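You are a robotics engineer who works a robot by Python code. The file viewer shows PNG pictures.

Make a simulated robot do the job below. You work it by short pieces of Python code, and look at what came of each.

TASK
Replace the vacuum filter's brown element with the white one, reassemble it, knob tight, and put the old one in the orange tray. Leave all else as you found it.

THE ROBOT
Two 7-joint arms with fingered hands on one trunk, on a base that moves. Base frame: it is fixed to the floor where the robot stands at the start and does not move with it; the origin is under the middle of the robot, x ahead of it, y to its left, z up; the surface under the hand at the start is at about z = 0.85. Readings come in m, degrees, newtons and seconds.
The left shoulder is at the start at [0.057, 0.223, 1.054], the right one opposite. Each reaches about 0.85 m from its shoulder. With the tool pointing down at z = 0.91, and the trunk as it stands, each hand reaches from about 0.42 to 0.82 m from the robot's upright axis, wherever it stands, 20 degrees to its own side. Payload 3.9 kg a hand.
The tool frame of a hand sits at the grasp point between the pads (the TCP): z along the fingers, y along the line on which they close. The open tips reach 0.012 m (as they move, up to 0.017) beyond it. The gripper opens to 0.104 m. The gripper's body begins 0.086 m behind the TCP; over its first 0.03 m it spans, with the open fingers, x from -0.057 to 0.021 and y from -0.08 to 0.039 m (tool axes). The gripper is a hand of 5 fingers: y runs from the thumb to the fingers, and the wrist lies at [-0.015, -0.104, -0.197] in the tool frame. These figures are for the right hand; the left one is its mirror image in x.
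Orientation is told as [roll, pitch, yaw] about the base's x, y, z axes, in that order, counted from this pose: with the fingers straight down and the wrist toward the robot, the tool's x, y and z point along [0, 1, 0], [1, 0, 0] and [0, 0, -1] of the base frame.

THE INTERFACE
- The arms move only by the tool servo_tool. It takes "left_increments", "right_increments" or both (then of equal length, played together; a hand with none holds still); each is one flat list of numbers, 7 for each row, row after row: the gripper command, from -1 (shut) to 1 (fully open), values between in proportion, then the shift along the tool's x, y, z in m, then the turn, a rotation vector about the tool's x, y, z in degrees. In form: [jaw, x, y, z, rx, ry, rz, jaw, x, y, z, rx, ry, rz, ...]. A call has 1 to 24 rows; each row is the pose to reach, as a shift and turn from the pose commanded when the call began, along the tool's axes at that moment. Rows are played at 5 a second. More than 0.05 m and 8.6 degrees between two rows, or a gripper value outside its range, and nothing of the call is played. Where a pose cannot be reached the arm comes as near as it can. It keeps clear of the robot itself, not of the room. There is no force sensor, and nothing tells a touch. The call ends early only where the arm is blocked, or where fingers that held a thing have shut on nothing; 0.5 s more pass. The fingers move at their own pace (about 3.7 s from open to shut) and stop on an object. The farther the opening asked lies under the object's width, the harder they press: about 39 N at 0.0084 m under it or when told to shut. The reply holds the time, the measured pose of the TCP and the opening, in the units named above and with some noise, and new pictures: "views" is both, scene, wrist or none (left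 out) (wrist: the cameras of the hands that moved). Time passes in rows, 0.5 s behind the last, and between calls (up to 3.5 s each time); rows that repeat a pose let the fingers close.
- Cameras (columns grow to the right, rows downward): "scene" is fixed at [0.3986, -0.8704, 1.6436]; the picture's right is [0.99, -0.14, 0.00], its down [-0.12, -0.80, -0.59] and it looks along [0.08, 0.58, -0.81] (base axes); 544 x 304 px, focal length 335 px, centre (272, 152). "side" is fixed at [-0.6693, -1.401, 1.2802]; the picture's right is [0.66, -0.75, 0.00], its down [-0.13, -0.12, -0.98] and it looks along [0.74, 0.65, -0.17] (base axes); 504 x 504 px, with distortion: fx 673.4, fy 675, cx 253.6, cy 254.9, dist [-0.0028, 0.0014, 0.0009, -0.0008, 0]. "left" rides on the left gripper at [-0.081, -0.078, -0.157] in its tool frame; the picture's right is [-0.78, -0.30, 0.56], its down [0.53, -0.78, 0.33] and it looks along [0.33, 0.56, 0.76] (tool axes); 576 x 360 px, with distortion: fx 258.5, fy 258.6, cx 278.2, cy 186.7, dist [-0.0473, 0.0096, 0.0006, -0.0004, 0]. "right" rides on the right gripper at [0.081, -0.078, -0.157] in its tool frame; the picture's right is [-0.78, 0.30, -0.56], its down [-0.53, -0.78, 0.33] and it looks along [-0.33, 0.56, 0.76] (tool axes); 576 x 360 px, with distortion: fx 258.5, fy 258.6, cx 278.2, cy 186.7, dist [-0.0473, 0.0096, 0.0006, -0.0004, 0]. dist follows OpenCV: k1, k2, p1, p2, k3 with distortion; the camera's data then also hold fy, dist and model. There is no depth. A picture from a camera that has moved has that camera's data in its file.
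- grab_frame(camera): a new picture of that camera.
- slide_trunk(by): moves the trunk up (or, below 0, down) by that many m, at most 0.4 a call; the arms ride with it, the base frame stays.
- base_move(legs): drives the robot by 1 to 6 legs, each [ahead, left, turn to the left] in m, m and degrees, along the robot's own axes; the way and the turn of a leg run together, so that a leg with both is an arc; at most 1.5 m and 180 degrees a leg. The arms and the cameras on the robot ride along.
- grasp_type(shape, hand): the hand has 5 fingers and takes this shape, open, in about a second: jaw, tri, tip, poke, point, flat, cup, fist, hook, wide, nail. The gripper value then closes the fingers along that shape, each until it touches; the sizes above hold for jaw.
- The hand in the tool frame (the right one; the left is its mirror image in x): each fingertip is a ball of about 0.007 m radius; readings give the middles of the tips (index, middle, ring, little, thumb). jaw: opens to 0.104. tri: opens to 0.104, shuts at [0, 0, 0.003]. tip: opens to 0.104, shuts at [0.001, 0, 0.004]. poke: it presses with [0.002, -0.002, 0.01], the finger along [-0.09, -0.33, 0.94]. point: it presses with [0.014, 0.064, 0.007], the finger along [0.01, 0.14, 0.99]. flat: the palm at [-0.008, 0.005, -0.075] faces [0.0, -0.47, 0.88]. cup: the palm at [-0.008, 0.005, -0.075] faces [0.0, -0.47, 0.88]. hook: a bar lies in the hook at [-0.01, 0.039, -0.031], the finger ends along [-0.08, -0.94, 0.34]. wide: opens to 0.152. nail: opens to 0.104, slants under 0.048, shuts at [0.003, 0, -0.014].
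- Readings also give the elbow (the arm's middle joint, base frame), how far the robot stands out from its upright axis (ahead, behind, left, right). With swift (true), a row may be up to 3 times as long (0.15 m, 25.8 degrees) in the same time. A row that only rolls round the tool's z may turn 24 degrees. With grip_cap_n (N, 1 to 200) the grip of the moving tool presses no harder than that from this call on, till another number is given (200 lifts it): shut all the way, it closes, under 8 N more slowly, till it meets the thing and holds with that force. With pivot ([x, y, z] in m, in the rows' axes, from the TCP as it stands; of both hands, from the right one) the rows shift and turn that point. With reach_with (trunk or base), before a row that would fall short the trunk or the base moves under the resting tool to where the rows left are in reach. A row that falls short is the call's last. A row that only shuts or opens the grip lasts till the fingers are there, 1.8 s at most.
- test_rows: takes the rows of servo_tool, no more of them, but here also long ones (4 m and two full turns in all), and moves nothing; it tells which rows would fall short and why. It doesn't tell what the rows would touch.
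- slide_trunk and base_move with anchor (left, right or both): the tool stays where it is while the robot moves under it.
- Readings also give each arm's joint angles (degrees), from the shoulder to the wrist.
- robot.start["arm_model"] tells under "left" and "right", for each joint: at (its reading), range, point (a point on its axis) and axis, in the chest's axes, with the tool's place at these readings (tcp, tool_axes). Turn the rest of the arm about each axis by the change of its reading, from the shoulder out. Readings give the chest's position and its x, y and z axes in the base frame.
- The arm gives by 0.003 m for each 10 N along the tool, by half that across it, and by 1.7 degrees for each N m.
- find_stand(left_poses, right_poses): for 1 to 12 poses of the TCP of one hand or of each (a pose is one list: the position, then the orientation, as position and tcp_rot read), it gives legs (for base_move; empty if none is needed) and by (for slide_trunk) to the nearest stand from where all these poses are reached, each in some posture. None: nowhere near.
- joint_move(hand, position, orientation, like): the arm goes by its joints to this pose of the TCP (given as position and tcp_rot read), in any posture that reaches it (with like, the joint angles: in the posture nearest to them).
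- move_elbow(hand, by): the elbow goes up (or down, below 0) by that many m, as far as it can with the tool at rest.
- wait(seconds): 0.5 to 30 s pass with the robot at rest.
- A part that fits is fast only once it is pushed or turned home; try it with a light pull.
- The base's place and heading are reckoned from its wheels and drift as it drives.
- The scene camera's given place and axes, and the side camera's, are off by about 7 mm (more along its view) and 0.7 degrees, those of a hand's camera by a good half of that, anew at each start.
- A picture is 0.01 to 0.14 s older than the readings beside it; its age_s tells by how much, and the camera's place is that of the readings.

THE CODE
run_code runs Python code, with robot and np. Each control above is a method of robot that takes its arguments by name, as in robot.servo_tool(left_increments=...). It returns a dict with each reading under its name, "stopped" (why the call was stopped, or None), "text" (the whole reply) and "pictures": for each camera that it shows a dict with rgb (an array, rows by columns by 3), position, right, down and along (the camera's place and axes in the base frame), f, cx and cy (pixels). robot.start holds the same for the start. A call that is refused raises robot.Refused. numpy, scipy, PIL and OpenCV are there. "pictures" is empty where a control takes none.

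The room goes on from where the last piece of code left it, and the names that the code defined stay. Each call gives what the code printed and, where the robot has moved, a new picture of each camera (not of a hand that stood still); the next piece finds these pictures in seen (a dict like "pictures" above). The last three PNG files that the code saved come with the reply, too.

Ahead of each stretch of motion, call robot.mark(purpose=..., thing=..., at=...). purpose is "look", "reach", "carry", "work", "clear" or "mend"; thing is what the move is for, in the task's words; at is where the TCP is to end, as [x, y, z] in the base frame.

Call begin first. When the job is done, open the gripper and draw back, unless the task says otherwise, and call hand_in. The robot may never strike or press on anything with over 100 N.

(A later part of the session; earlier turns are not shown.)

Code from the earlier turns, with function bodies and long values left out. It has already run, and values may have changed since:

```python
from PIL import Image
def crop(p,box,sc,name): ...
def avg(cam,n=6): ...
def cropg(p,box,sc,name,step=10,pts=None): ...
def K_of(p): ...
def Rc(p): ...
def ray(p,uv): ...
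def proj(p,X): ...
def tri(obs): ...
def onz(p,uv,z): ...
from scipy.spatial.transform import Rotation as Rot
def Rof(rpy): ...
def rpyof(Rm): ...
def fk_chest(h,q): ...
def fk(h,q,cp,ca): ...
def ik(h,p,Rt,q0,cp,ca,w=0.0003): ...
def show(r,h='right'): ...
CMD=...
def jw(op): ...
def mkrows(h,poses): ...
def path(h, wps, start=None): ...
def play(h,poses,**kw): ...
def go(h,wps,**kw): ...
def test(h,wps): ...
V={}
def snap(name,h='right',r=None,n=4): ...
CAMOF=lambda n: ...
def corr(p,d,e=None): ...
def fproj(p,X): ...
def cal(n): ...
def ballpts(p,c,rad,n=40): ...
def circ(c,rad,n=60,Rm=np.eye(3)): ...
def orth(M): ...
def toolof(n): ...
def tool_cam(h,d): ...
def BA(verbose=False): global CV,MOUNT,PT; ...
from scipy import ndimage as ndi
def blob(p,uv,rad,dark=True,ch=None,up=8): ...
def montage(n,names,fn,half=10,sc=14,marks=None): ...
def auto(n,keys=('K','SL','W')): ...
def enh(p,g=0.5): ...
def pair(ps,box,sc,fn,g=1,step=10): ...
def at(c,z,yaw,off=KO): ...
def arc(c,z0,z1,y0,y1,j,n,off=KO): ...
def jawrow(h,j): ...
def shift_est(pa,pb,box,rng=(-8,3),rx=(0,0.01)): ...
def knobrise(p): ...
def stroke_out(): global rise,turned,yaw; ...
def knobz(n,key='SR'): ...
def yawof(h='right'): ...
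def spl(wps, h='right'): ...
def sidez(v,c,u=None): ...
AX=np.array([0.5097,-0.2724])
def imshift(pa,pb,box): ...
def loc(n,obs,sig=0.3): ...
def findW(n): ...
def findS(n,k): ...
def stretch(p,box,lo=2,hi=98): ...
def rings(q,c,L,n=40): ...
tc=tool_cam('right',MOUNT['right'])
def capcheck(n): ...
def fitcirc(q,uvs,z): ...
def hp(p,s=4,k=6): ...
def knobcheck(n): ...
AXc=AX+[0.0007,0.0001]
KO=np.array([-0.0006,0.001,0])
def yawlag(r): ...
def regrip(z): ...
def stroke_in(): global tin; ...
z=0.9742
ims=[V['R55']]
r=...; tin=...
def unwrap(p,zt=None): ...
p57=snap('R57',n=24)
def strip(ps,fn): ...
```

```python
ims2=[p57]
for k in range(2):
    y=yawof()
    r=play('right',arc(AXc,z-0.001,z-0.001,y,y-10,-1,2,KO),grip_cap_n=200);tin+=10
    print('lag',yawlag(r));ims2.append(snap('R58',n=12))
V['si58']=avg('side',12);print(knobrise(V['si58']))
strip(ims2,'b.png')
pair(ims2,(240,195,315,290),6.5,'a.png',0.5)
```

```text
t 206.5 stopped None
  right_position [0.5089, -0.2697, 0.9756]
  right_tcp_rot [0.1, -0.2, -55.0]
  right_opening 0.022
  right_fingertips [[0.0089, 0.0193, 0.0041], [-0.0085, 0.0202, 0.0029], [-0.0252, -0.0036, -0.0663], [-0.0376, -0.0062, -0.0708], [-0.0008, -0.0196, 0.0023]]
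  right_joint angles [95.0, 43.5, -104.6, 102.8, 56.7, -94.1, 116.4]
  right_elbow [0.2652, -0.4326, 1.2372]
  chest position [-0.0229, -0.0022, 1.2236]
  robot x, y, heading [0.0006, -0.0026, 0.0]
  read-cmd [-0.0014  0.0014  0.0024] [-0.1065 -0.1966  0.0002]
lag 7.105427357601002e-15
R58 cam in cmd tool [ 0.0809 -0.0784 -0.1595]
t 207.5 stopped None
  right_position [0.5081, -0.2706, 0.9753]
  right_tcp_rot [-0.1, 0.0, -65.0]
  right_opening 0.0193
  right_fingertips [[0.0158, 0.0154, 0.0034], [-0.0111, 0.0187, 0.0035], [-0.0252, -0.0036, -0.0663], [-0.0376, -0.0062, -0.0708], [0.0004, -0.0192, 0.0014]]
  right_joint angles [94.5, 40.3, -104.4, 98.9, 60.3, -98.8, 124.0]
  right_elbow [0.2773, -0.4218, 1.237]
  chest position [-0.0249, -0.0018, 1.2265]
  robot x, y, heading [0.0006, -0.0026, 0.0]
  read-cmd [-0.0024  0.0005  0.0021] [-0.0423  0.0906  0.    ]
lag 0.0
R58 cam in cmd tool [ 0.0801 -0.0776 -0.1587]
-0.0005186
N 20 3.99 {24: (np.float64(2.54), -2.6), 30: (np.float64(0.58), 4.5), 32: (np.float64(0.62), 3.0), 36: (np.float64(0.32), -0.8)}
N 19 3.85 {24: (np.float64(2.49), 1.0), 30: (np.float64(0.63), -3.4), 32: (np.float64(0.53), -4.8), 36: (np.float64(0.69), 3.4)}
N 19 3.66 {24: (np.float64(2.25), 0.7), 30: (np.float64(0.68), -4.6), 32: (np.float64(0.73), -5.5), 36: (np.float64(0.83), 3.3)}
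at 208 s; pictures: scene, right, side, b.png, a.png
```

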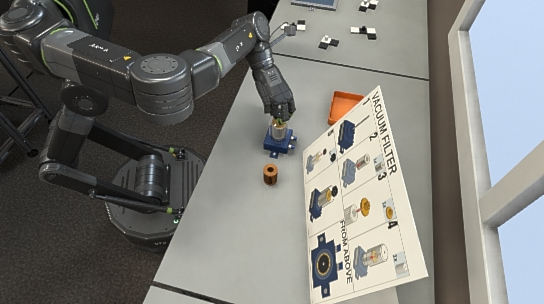

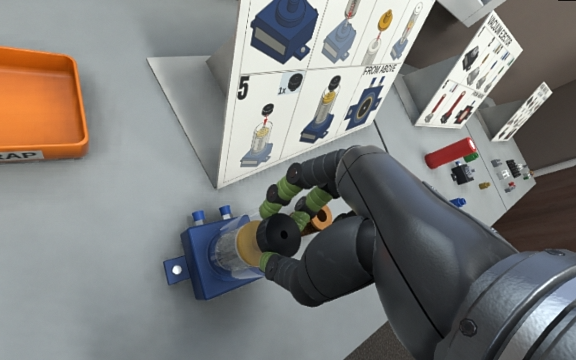

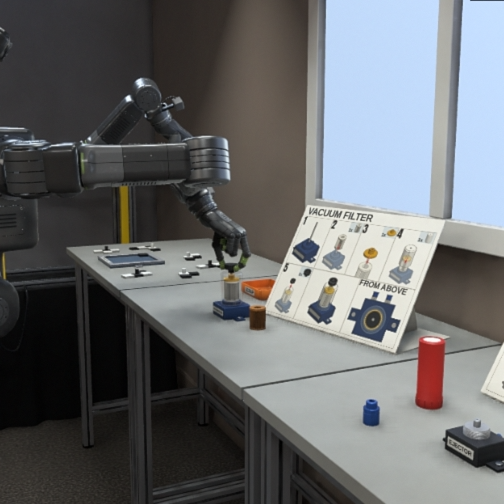

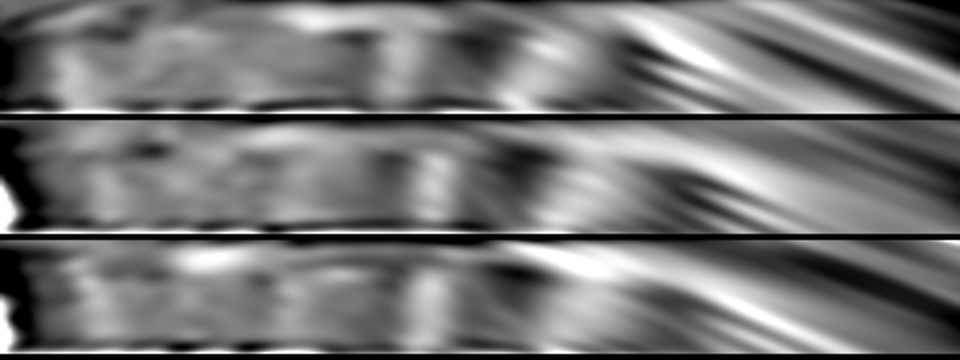

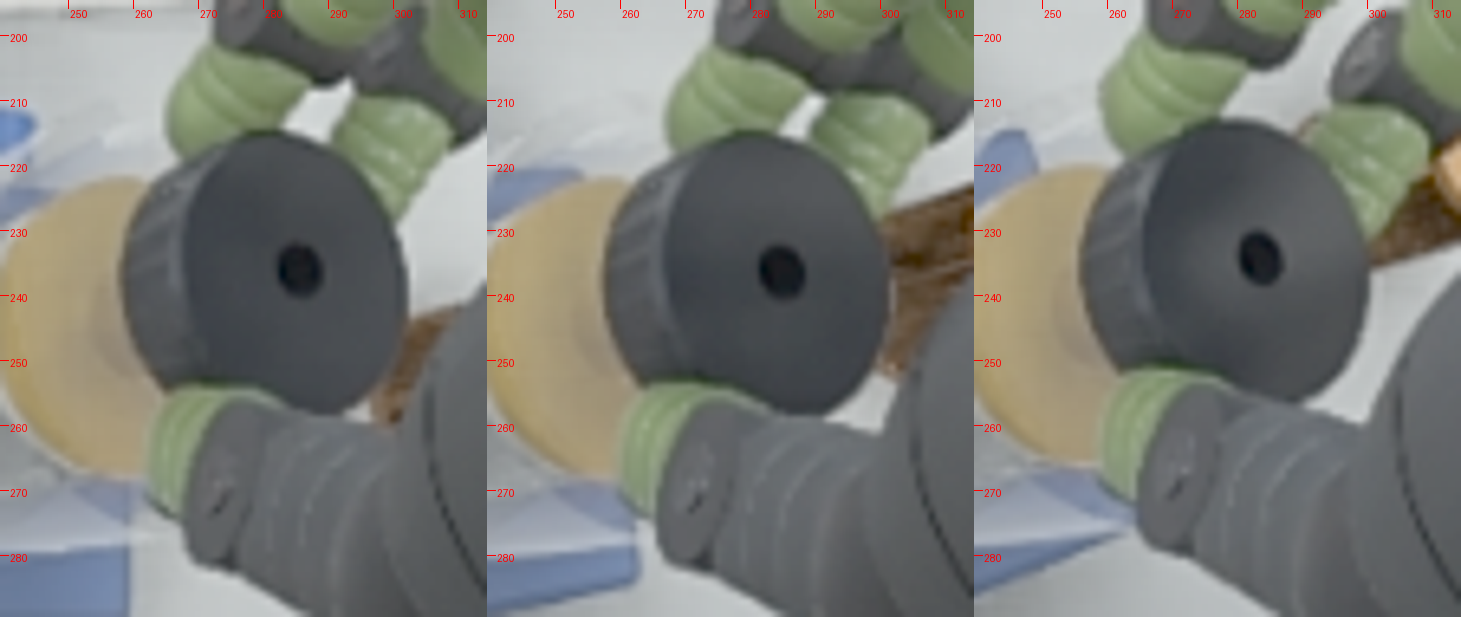

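```python
z=0.9743
r=play('right',jawrow('right',jw(0.044))+arc(AXc,CMD['right'][0][2],z,yawof(),75,jw(0.044),7,KO)+[(at(AXc,z,75,KO),Rof([0,0,75]),-1)],grip_cap_n=25)
print('lag',yawlag(r));ims3=[snap('R59',n=12)]
for k in range(2):
    y=yawof()
    r=play('right',arc(AXc,z,z,y,y-22,-1,3,KO));tin+=22
    print('lag',yawlag(r));ims3.append(snap('R60',n=12))
    if yawlag(r)>0.7: break
V['si60']=avg('side',12);print(knobrise(V['si60']))
strip(ims3,'b.png')
pair(ims3,(240,195,315,290),6.5,'a.png',0.5)
```

```text
t 212.2 stopped None
  right_position [0.5093, -0.2718, 0.9756]
  right_tcp_rot [0.2, -0.2, 75.0]
  right_opening 0.0253
  right_fingertips [[0.0084, 0.0191, 0.0043], [-0.0088, 0.0198, 0.0034], [-0.0244, -0.0078, -0.0611], [-0.0365, -0.008, -0.0662], [0.0003, -0.021, 0.0034]]
  right_joint angles [86.2, 55.8, -91.7, 80.5, 120.0, -62.4, -59.8]
  right_elbow [0.2121, -0.482, 1.2059]
  chest position [-0.024, -0.0025, 1.2239]
  robot x, y, heading [0.0006, -0.0026, 0.0]
  read-cmd [-0.0003  0.0013  0.0013] [0.2449 0.1414 0.0003]
lag 0.0
R59 cam in cmd tool [ 0.082  -0.0789 -0.1601]
t 213.2 stopped None
  right_position [0.5084, -0.2705, 0.9772]
  right_tcp_rot [0.3, -0.3, 53.1]
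  right_opening 0.0233
  right_fingertips [[0.0087, 0.0176, 0.0042], [-0.0088, 0.0198, 0.0034], [-0.0249, -0.0038, -0.064], [-0.0367, -0.0052, -0.0695], [-0.0015, -0.0205, 0.0031]]
  right_joint angles [88.4, 61.0, -95.5, 92.0, 106.2, -48.9, -29.5]
  right_elbow [0.1911, -0.4995, 1.2133]
  chest position [-0.0242, -0.0019, 1.2239]
  robot x, y, heading [0.0006, -0.0026, 0.0]
  read-cmd [-0.0009  0.0022  0.0029] [0.4201 0.0594 0.1008]
lag 0.10000000000000142
R60 cam in cmd tool [ 0.0832 -0.0788 -0.1599]
t 214.2 stopped None
  right_position [0.5079, -0.2697, 0.9767]
  right_tcp_rot [0.1, -0.3, 31.3]
  right_opening 0.0232
  right_fingertips [[0.0092, 0.0181, 0.0032], [-0.0092, 0.0195, 0.004], [-0.0249, -0.0038, -0.064], [-0.0367, -0.0052, -0.0695], [-0.0015, -0.0205, 0.0031]]
  right_joint angles [94.9, 63.1, -103.6, 102.1, 83.0, -43.0, 10.8]
  right_elbow [0.1787, -0.5063, 1.2268]
  chest position [-0.0249, -0.0019, 1.2201]
  robot x, y, heading [0.0006, -0.0026, 0.0]
  read-cmd [-0.0013  0.0026  0.0024] [ 0.2408 -0.205   0.3003]
lag 0.3000000000000007
R60 cam in cmd tool [ 0.0831 -0.08   -0.1579]
0.0050636
N 21 3.54 {24: (np.float64(2.86), 2.8), 30: (np.float64(0.55), -0.3), 32: (np.float64(0.16), -2.9), 36: (np.float64(0.54), 4.3)}
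N 18 3.25 {24: (np.float64(1.79), -1.9), 30: (np.float64(0.35), -4.5), 32: (np.float64(0.16), 1.0), 36: (np.float64(0.97), -0.6)}
N 19 3.4 {24: (np.float64(1.9), -5.2), 30: (np.float64(0.57), 4.9), 32: (np.float64(0.41), 4.8), 36: (np.float64(0.7), 4.9)}
at 214 s; pictures: scene, right, side, b.png, a.png
```

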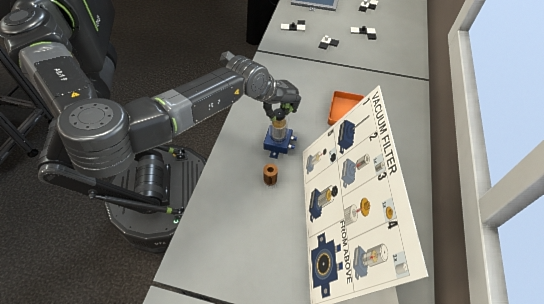

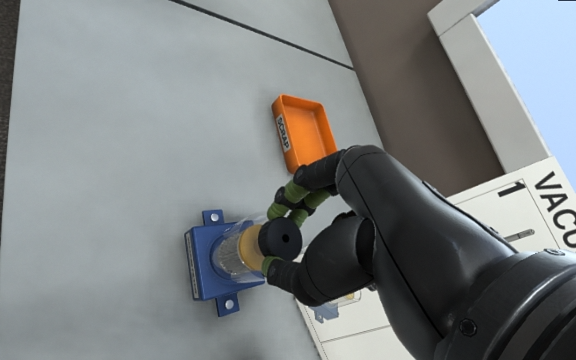

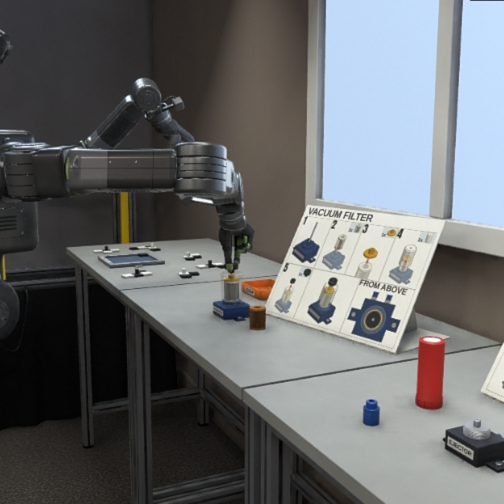

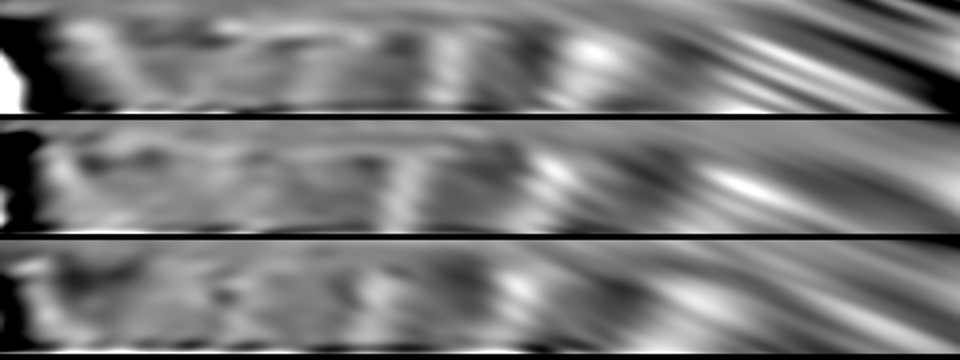

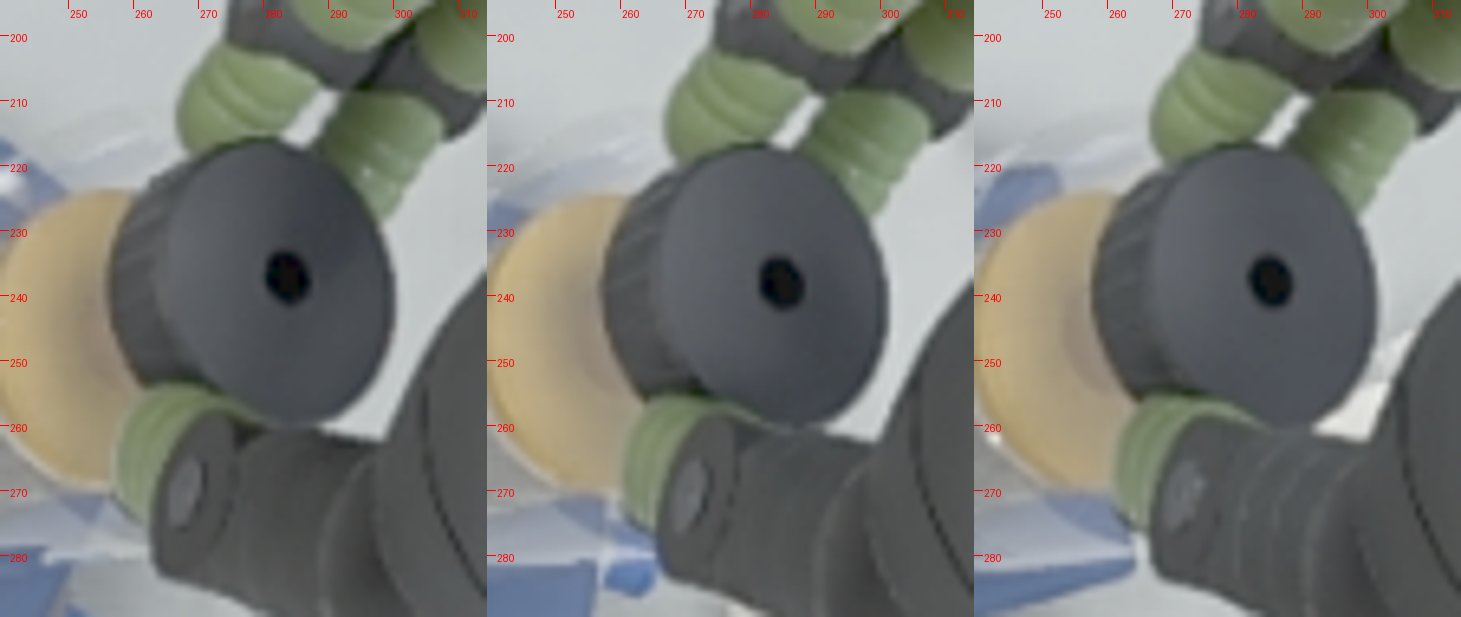

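```python
ims4=[ims3[-1]]
for k in range(2):
    y=yawof()
    r=play('right',arc(AXc,z,z,y,y-7,-1,1,KO));tin+=7
    print('lag',yawlag(r));ims4.append(snap('R61',n=12));print(rpyof(toolof('R61')[1]))
strip(ims4,'b.png')
pair(ims4,(240,195,315,290),6.5,'a.png',0.5)
```

```text
t 214.8 stopped None
  right_position [0.508, -0.27, 0.9766]
  right_tcp_rot [0.1, -0.5, 24.2]
  right_opening 0.0233
  right_fingertips [[0.0095, 0.0182, 0.0044], [-0.0092, 0.0195, 0.004], [-0.0249, -0.0038, -0.064], [-0.0367, -0.0052, -0.0695], [-0.0004, -0.0211, 0.0028]]
  right_joint angles [95.0, 63.1, -103.9, 104.5, 74.7, -44.5, 24.2]
  right_elbow [0.1786, -0.5065, 1.2285]
  chest position [-0.0251, -0.0021, 1.2201]
  robot x, y, heading [0.0006, -0.0026, 0.0]
  read-cmd [-0.0012  0.0022  0.0023] [ 0.2954 -0.4156  0.2004]
lag 0.19999999999999574
R61 cam in cmd tool [ 0.0822 -0.0802 -0.1581]
[ 0.1698 -0.3526 24.1863]
t 215.4 stopped None
  right_position [0.508, -0.2699, 0.9766]
  right_tcp_rot [0.1, -0.3, 17.1]
  right_opening 0.0232
  right_fingertips [[0.0101, 0.0177, 0.0036], [-0.01, 0.0211, 0.0039], [-0.0249, -0.0038, -0.064], [-0.0367, -0.0052, -0.0695], [-0.0027, -0.0207, 0.0034]]
  right_joint angles [94.8, 62.8, -103.5, 106.5, 67.5, -47.6, 36.4]
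  right_elbow [0.182, -0.5018, 1.2257]
  chest position [-0.025, -0.0018, 1.2201]
  robot x, y, heading [0.0006, -0.0026, 0.0]
  read-cmd [-0.0013  0.0021  0.0023] [ 0.1836 -0.2575  0.1003]
lag 0.09999999999999432
R61 cam in cmd tool [ 0.082  -0.0802 -0.1581]
[ 0.1938 -0.2089 17.1135]
N 19 3.4 {24: (np.float64(1.9), -5.2), 30: (np.float64(0.57), 4.9), 32: (np.float64(0.41), 4.8), 36: (np.float64(0.7), 4.9)}
N 19 4.25 {24: (np.float64(2.49), -4.7), 30: (np.float64(0.52), 4.0), 32: (np.float64(0.14), 0.2), 36: (np.float64(1.04), -3.2)}
N 19 3.76 {24: (np.float64(2.01), -7.1), 30: (np.float64(0.46), 2.4), 32: (np.float64(0.16), 3.8), 36: (np.float64(0.71), 4.0)}
at 215 s; pictures: scene, right, side, b.png, a.png
```

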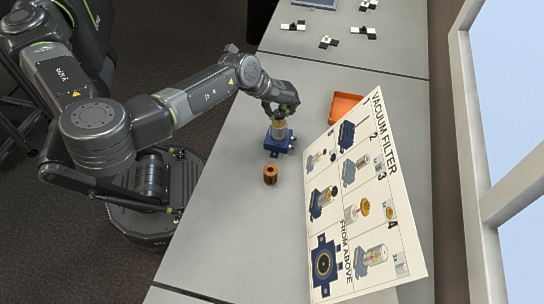

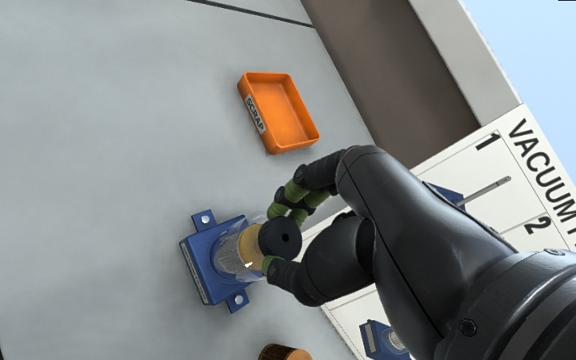

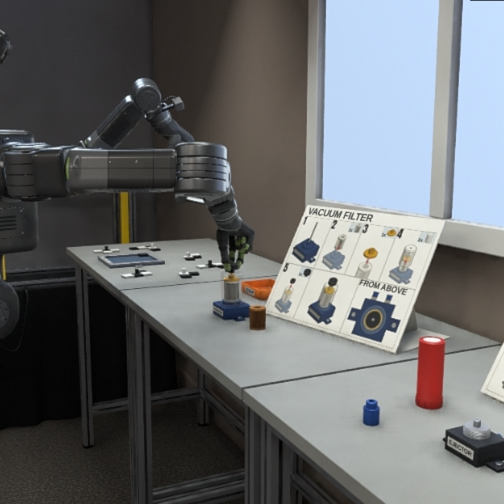

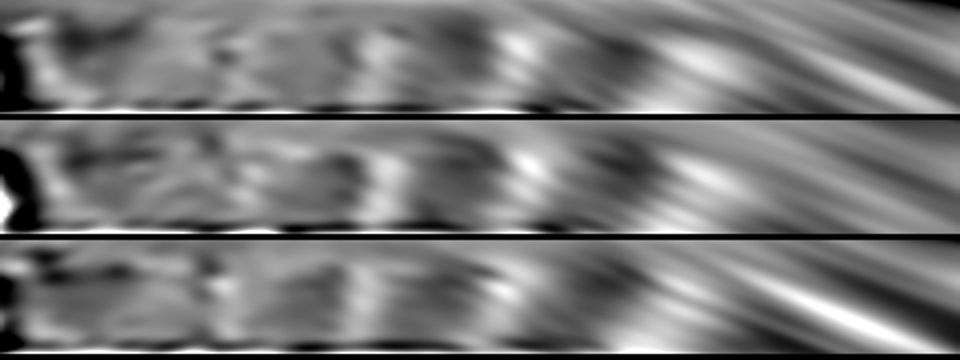

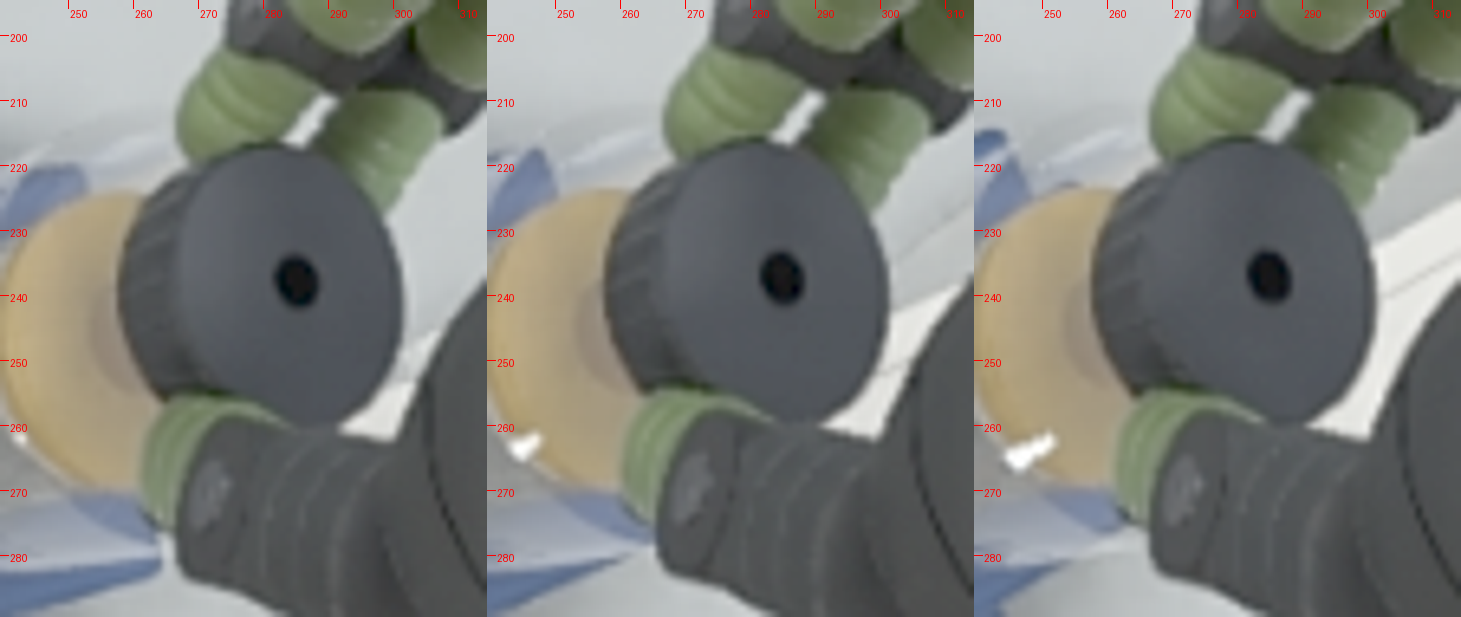

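```python
ims5=[ims4[-1]]
for d,n in [(27,3),(8,1)]:
    y=yawof()
    r=play('right',arc(AXc,z,z,y,y-d,-1,n,KO));tin+=d
    print('tin',tin,'lag',yawlag(r));ims5.append(snap('R62',n=12));print(rpyof(toolof('R62')[1]))
strip(ims5,'b.png')
pair(ims5,(240,195,315,290),6.5,'a.png',0.5)
V['si62']=avg('side',12);print(knobrise(V['si62']))
pair([V['si2'],V['si56'],V['si62']],(214,252,248,285),14,'c.png')
```

```text
t 216.5 stopped None
  right_position [0.5088, -0.2696, 0.9763]
  right_tcp_rot [0.2, -0.4, -9.6]
  right_opening 0.0224
  right_fingertips [[0.0105, 0.0166, 0.0034], [-0.01, 0.0211, 0.0039], [-0.0249, -0.0038, -0.064], [-0.0367, -0.0052, -0.0695], [-0.0029, -0.0198, 0.0016]]
  right_joint angles [93.9, 57.9, -102.7, 110.8, 51.7, -65.3, 73.6]
  right_elbow [0.2044, -0.4907, 1.2275]
  chest position [-0.0235, -0.0012, 1.2232]
  robot x, y, heading [0.0006, -0.0026, 0.0]
  read-cmd [-0.0007  0.0019  0.002 ] [ 0.129  -0.4282  0.4007]
tin 1545 lag 0.39999999999999325
R62 cam in cmd tool [ 0.0817 -0.0807 -0.1594]
[ 0.1937 -0.1999 -9.5649]
t 217.3 stopped None
  right_position [0.5101, -0.2667, 0.9764]
  right_tcp_rot [0.0, -0.3, -17.4]
  right_opening 0.0227
  right_fingertips [[0.0091, 0.0185, 0.0037], [-0.01, 0.0211, 0.0039], [-0.0249, -0.0038, -0.064], [-0.0367, -0.0052, -0.0695], [-0.0018, -0.0204, 0.0023]]
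  right_joint angles [93.3, 55.7, -102.0, 110.8, 50.2, -71.6, 82.0]
  right_elbow [0.2154, -0.4819, 1.2294]
  chest position [-0.023, -0.0009, 1.2231]
  robot x, y, heading [0.0006, -0.0026, 0.0]
  read-cmd [0.0005 0.0047 0.0021] [-0.0912 -0.2858  0.6   ]
tin 1553 lag 0.5999999999999943
R62 cam in cmd tool [ 0.0821 -0.0806 -0.158 ]
[  0.0893  -0.1691 -17.3324]
N 19 3.76 {24: (np.float64(2.01), -7.1), 30: (np.float64(0.46), 2.4), 32: (np.float64(0.16), 3.8), 36: (np.float64(0.71), 4.0)}
N 19 2.9 {24: (np.float64(1.34), -0.8), 30: (np.float64(1.33), 1.8), 32: (np.float64(1.38), 1.5), 36: (np.float64(1.15), 0.8)}
N 20 2.97 {24: (np.float64(1.82), -1.5), 30: (np.float64(1.15), 1.0), 32: (np.float64(1.27), 1.1), 36: (np.float64(1.2), 0.5)}
-0.0003704
at 217 s; pictures: scene, right, side, b.png, a.png, c.png
```

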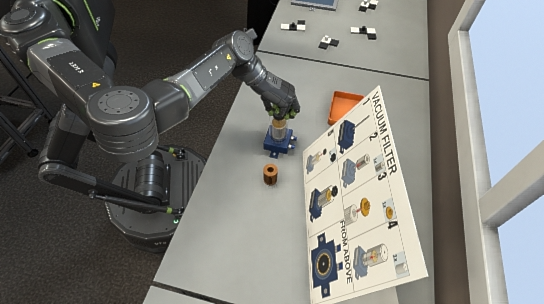

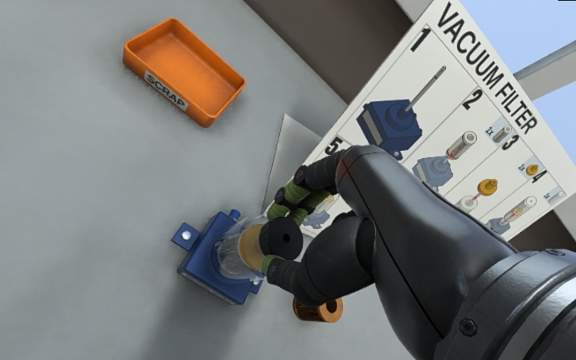

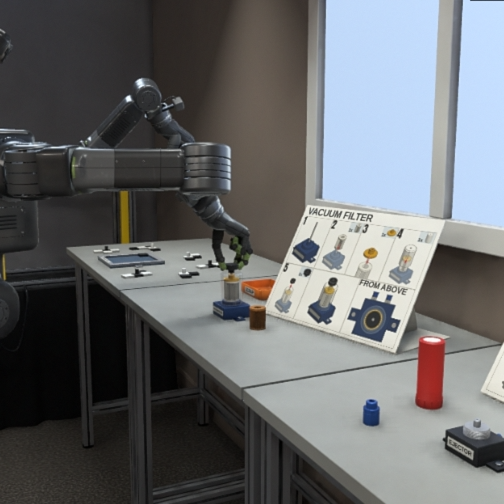

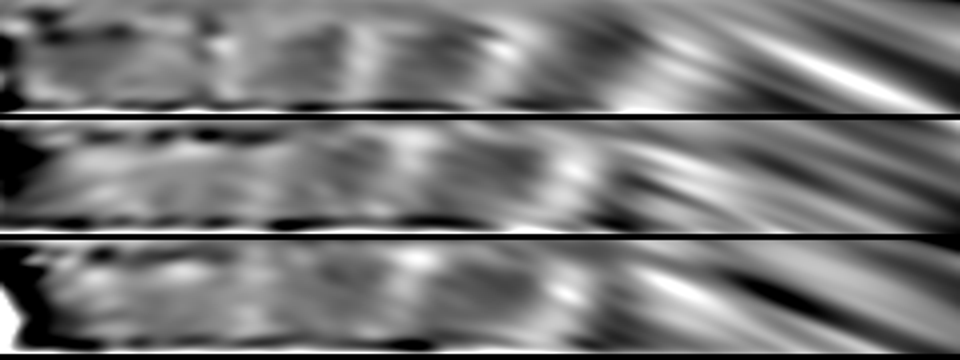

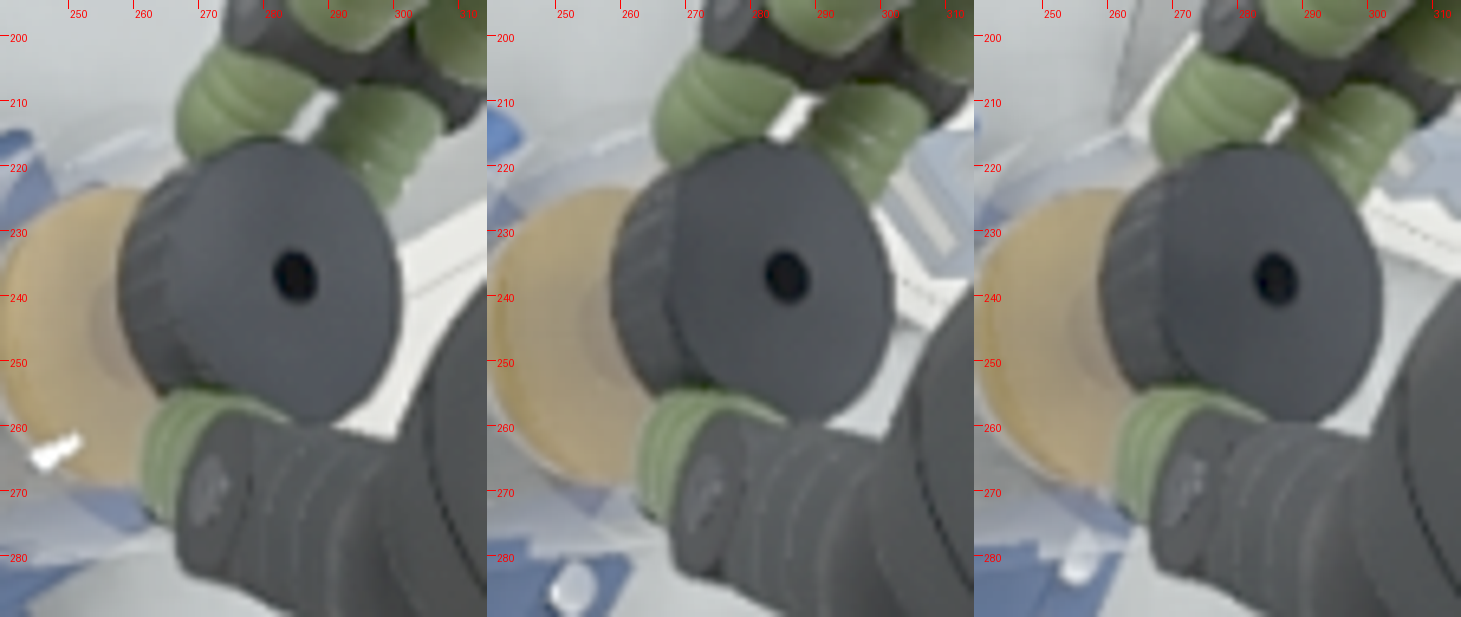

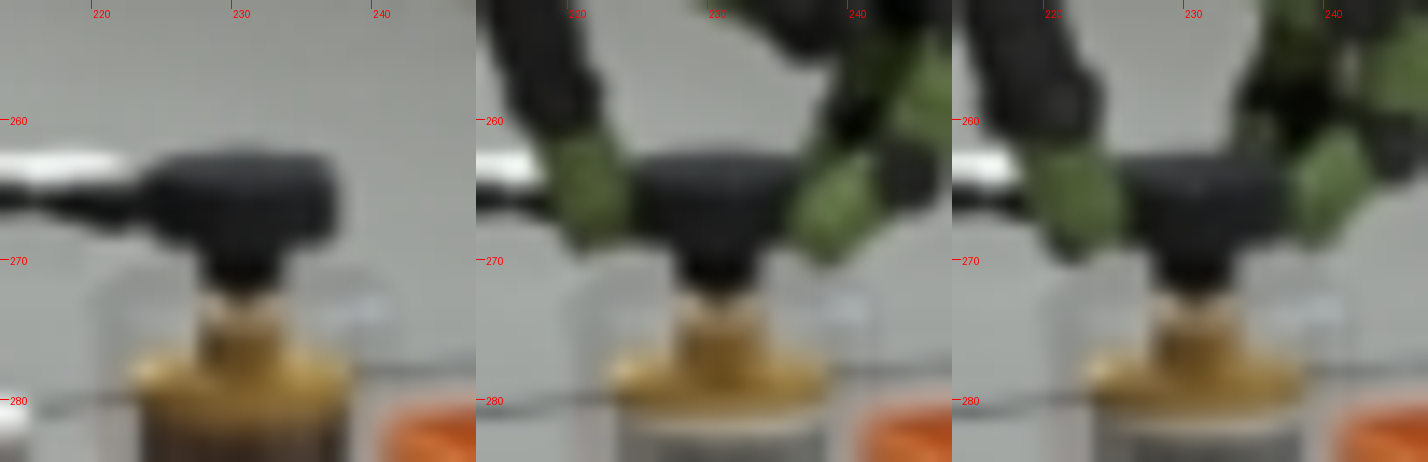

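```python
ims6=[ims5[-1]]
for d,n in [(20,3),(7,1)]:
    y=yawof()
    r=play('right',arc(AXc,z,z,y,y-d,-1,n,KO),grip_cap_n=30);tin+=d
    print('tin',tin,'lag',yawlag(r));ims6.append(snap('R63',n=12));print(rpyof(toolof('R63')[1]))
strip(ims6,'b.png')
pair(ims6,(240,195,315,290),6.5,'a.png',0.5)
V['si63']=avg('side',12);print(knobrise(V['si63']))
pair([V['si2'],V['si56'],V['si63']],(214,252,248,310),12,'c.png')
```

```text
!!!! t: 219.2
left_position: [0.5836, -0.0163, 1.197]
left_tcp_rot: [0.1, -0.1, -0.1]
left_opening: 0.1037
left_shape: jaw
left_fingertips: [[-0.0056, 0.0587, 0.0027], [0.0105, 0.0592, 0.004], [0.0282, 0.0602, -0.0001], [0.043, 0.0565, -0.0191], [-0.0004, -0.0591, 0.0027]]
left_joint angles: [82.1, -6.4, -35.4, 69.9, 21.0, -109.4, 37.9]
left_elbow: [0.3361, 0.1731, 1.1877]
right_position: [0.5198, -0.2712, 0.9786]
right_tcp_rot: [1.1, -0.6, -37.9]
right_opening: 0.0134
right_shape: tri
right_fingertips: [[0.0081, 0.0127, 0.0041], [-0.0088, 0.0147, 0.0032], [-0.0248, -0.0028, -0.0675], [-0.0372, -0.0037, -0.0737], [0.0133, 0.0045, -0.0045]]
right_joint angles: [91.8, 49.3, -99.5, 106.7, 50.2, -85.6, 100.2]
right_elbow: [0.2402, -0.459, 1.2211]
right joints allow a turn about the tool's z of: [100.0, -230.0]
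trunk travel left (down, up): [-0.336, 0.055]
robot x, y, heading: [0.0003, -0.0027, 0.0]
stands out: [0.659, 0.342, 0.281, 0.531]
chest position: [-0.0215, -0.002, 1.2221]
chest axes: [[0.9999, -0.0007, -0.0164], [0.0007, 1.0, 0.002], [0.0164, -0.0021, 0.9999]]
stopped in row 3 (right hand): the held thing left the tool; the commanded pose is now the measured one
t 219.2 stopped stopped in row 3 (right hand): the held thing left the tool; the commanded pose is now the measured one
  right_position [0.5198, -0.2712, 0.9786]
  right_tcp_rot [1.1, -0.6, -37.9]
  right_opening 0.0134
  right_fingertips [[0.0081, 0.0127, 0.0041], [-0.0088, 0.0147, 0.0032], [-0.0248, -0.0028, -0.0675], [-0.0372, -0.0037, -0.0737], [0.0133, 0.0045, -0.0045]]
  right_joint angles [91.8, 49.3, -99.5, 106.7, 50.2, -85.6, 100.2]
  right_elbow [0.2402, -0.459, 1.2211]
  chest position [-0.0215, -0.002, 1.2221]
  robot x, y, heading [0.0003, -0.0027, 0.0]
  read-cmd [0.0102 0.0002 0.0043] [  0.694   -1.0508 -19.8934]
tin 1573 lag -19.900000000000006
R63 cam in cmd tool [ 0.1038 -0.0387 -0.163 ]
[  1.2465  -0.3963 -37.9061]
t 219.9 stopped None
  right_position [0.5209, -0.2709, 0.9799]
  right_tcp_rot [1.3, -0.5, -45.3]
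  right_opening 0.0075
  right_fingertips [[0.0078, 0.0102, 0.0042], [-0.0036, 0.012, 0.0027], [-0.0258, -0.0038, -0.0636], [-0.0367, -0.006, -0.0698], [0.012, 0.0053, -0.0038]]
  right_joint angles [91.3, 47.1, -98.6, 104.8, 51.3, -90.5, 106.1]
  right_elbow [0.2505, -0.4489, 1.2227]
  chest position [-0.0207, -0.0026, 1.2219]
  robot x, y, heading [0.0006, -0.0027, 0.0]
  read-cmd [0.0112 0.0004 0.0056] [  0.7792  -1.1633 -20.2933]
tin 1580 lag -20.300000000000004
R63 cam in cmd tool [ 0.1055 -0.0349 -0.1626]
[  1.3589  -0.3708 -45.41  ]
N 20 2.97 {24: (np.float64(1.82), -1.5), 30: (np.float64(1.15), 1.0), 32: (np.float64(1.27), 1.1), 36: (np.float64(1.2), 0.5)}
N 18 1.83 {24: (np.float64(1.13), -4.0), 30: (np.float64(0.21), 5.3), 32: (np.float64(0.11), -1.2), 36: (np.float64(0.5), -2.9)}
N 24 1.35 {24: (np.float64(1.35), -4.0), 30: (np.float64(1.15), 4.4), 32: (np.float64(1.08), 2.7), 36: (np.float64(0.79), 0.1)}
-0.0020006
at 220 s; pictures: scene, right, side, b.png, a.png, c.png
```

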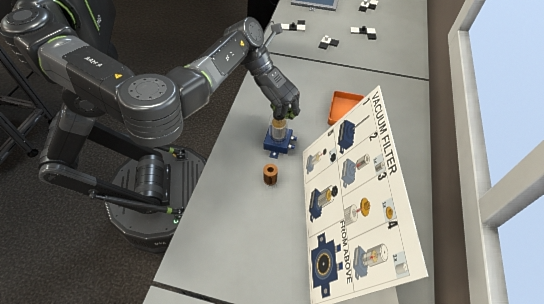

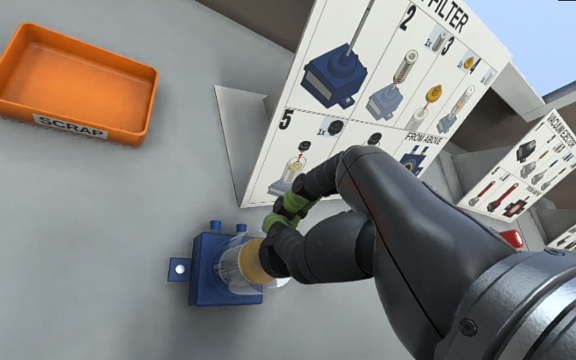

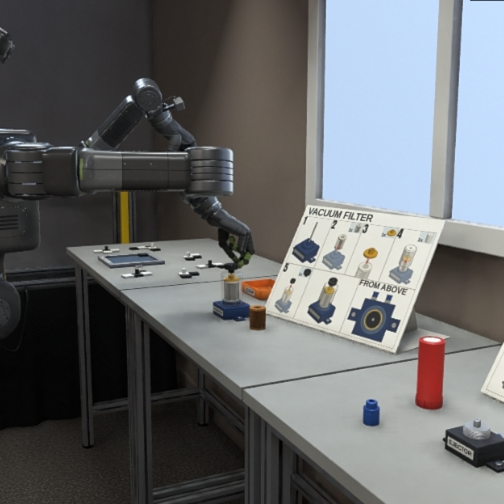

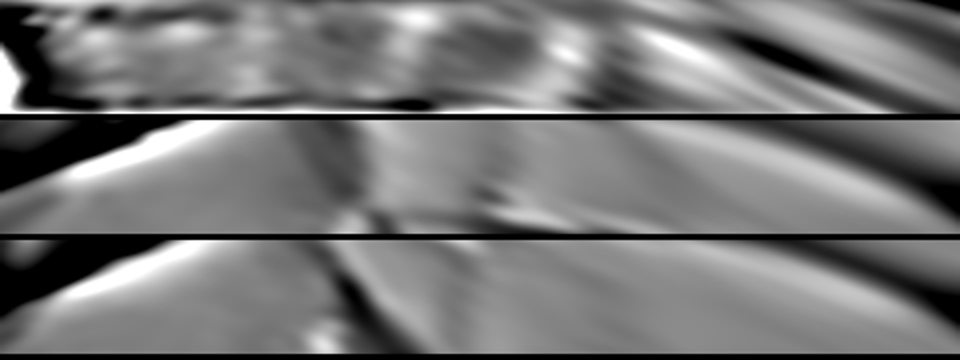

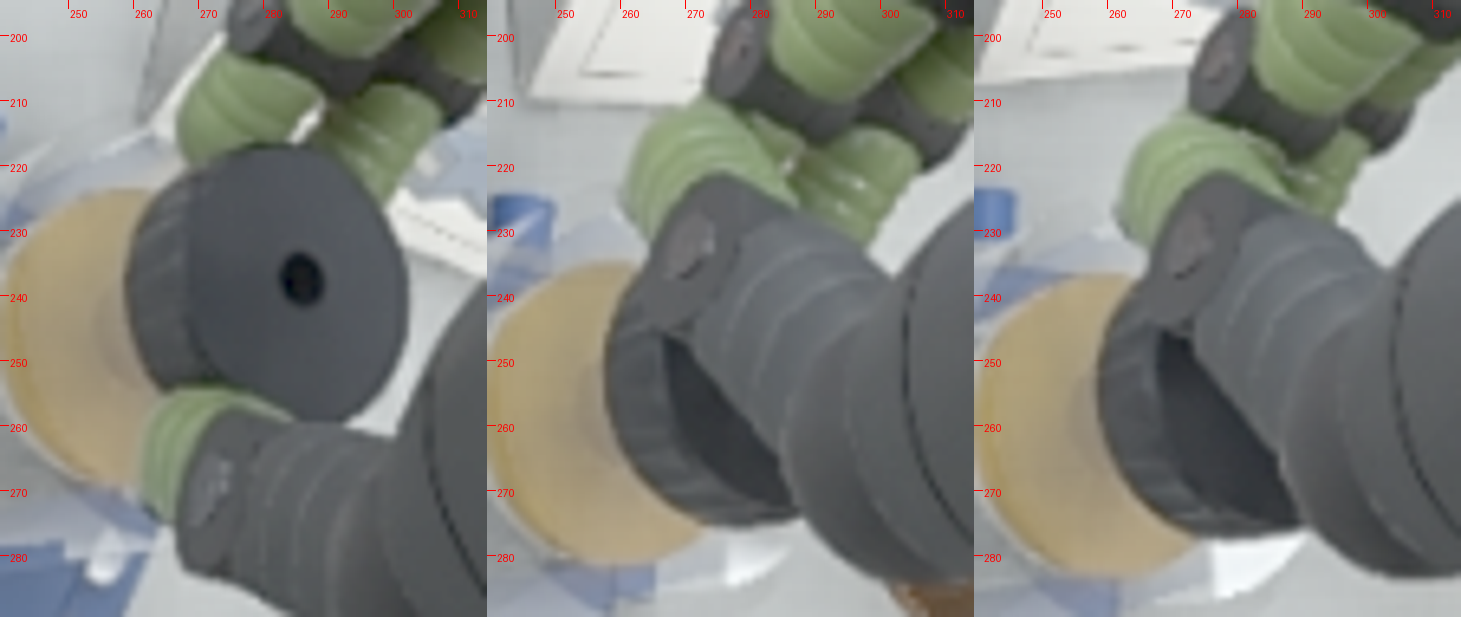

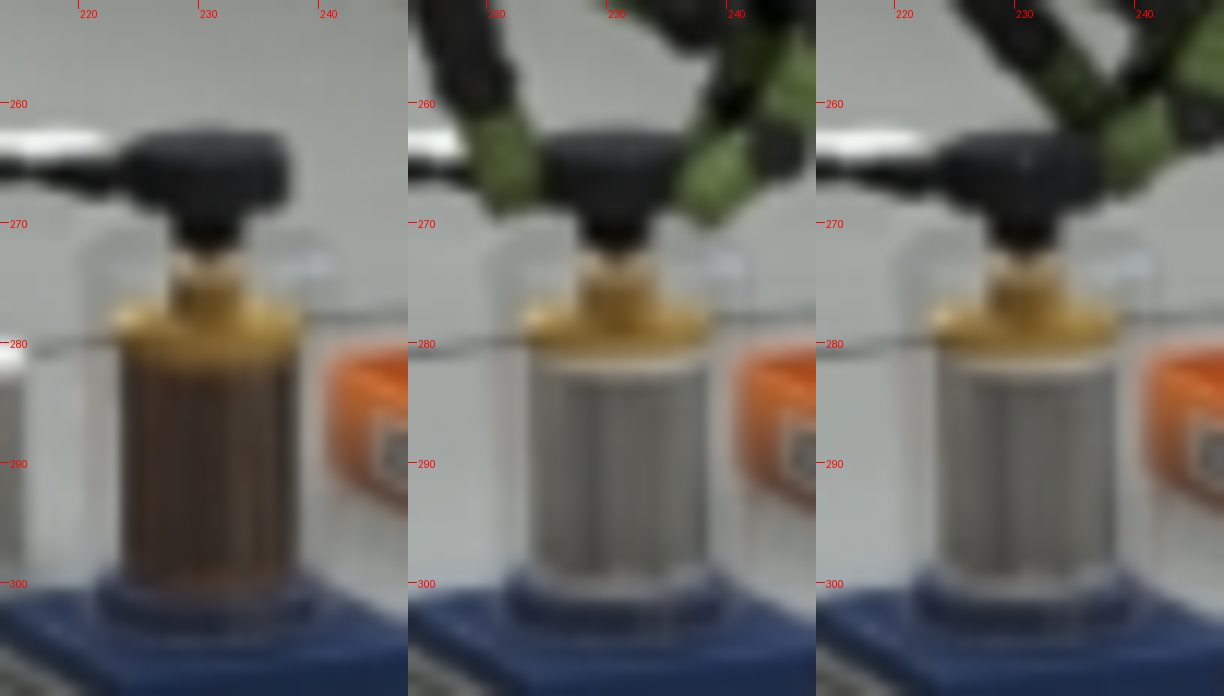

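```python
CMD['right']=[np.array([0.5203,-0.2713,0.9790]),Rof([1.2,-0.5,-45.1]),-1]
def play(h,poses,**kw):
    r=robot.servo_tool(**{h+'_increments':mkrows(h,poses)},**kw)
    show(r,h)
    if r['stopped'] is not None:
        CMD[h]=[np.array(r[h+'_position']),Rof(r[h+'_tcp_rot']),poses[-1][2]];raise RuntimeError(r['stopped'])
    CMD[h]=list(poses[-1])
    print('  read-cmd',np.array(r[h+'_position'])-CMD[h][0],Rot.from_matrix(Rof(r[h+'_tcp_rot'])@CMD[h][1].T).as_rotvec(degrees=True))
    return r
robot.mark(purpose='mend',thing='knob',at=[*AX,0.975])
c=CMD['right'][0].copy()
ps=path('right',[(c+[0.001,-0.001,0.014],[0.5,-0.2,-43],-1,2),(at(AX,0.995,-10,KO),[0,0,-10],jw(0.048),8),(at(AX,0.9745,-10,KO),[0,0,-10],jw(0.048),4)])
r=play('right',ps,grip_cap_n=25)
snap('R64',n=12);V['si64']=avg('side',12)
q=loc('R64',{'SL':findS('R64','SL')})
uv,_=blob(q,fproj(q,PT['K'])[0],8);uv,_=blob(q,uv,7.5);print(uv,fproj(q,PT['K']),knobrise(V['si64']))
pair([V['R6'],V['R64']],(225,195,315,290),7,'a.png',0.5)
pair([V['si2'],V['si64']],(214,252,248,310),12,'c.png')
```

```text
t 223.1 stopped None
  right_position [0.5044, -0.2681, 0.9746]
  right_tcp_rot [-0.2, 0.2, -9.6]
  right_opening 0.0473
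  right_fingertips [[0.0077, 0.031, 0.0037], [-0.0088, 0.0315, 0.0038], [-0.0251, -0.0069, -0.0553], [-0.0373, -0.008, -0.061], [0.0006, -0.0327, 0.0027]]
  right_joint angles [90.7, 58.1, -99.3, 111.1, 51.0, -67.1, 72.8]
  right_elbow [0.2031, -0.4914, 1.2228]
  chest position [-0.024, -0.0022, 1.2237]
  robot x, y, heading [0.0006, -0.0026, 0.0]
  read-cmd [-0.0044  0.0035  0.0001] [-0.163   0.2311  0.4003]
R64 cam in cmd tool [ 0.0821 -0.0831 -0.1557]
R64 tcp [ 0.5043 -0.2686  0.9738] rpy [-0.14  0.24 -9.62] -cmd [-4.5  3.1 -0.7] axis in tool [-2.9  6.  -0. ] res [ 0.2 -0.   0.1 -0.  -0.1 -0.   0.1 -0.1]
(np.float64(288.34), np.float64(231.06)) [[288.3841 231.0929]] -0.0005186
at 223 s; pictures: scene, right, side, a.png, c.png
```

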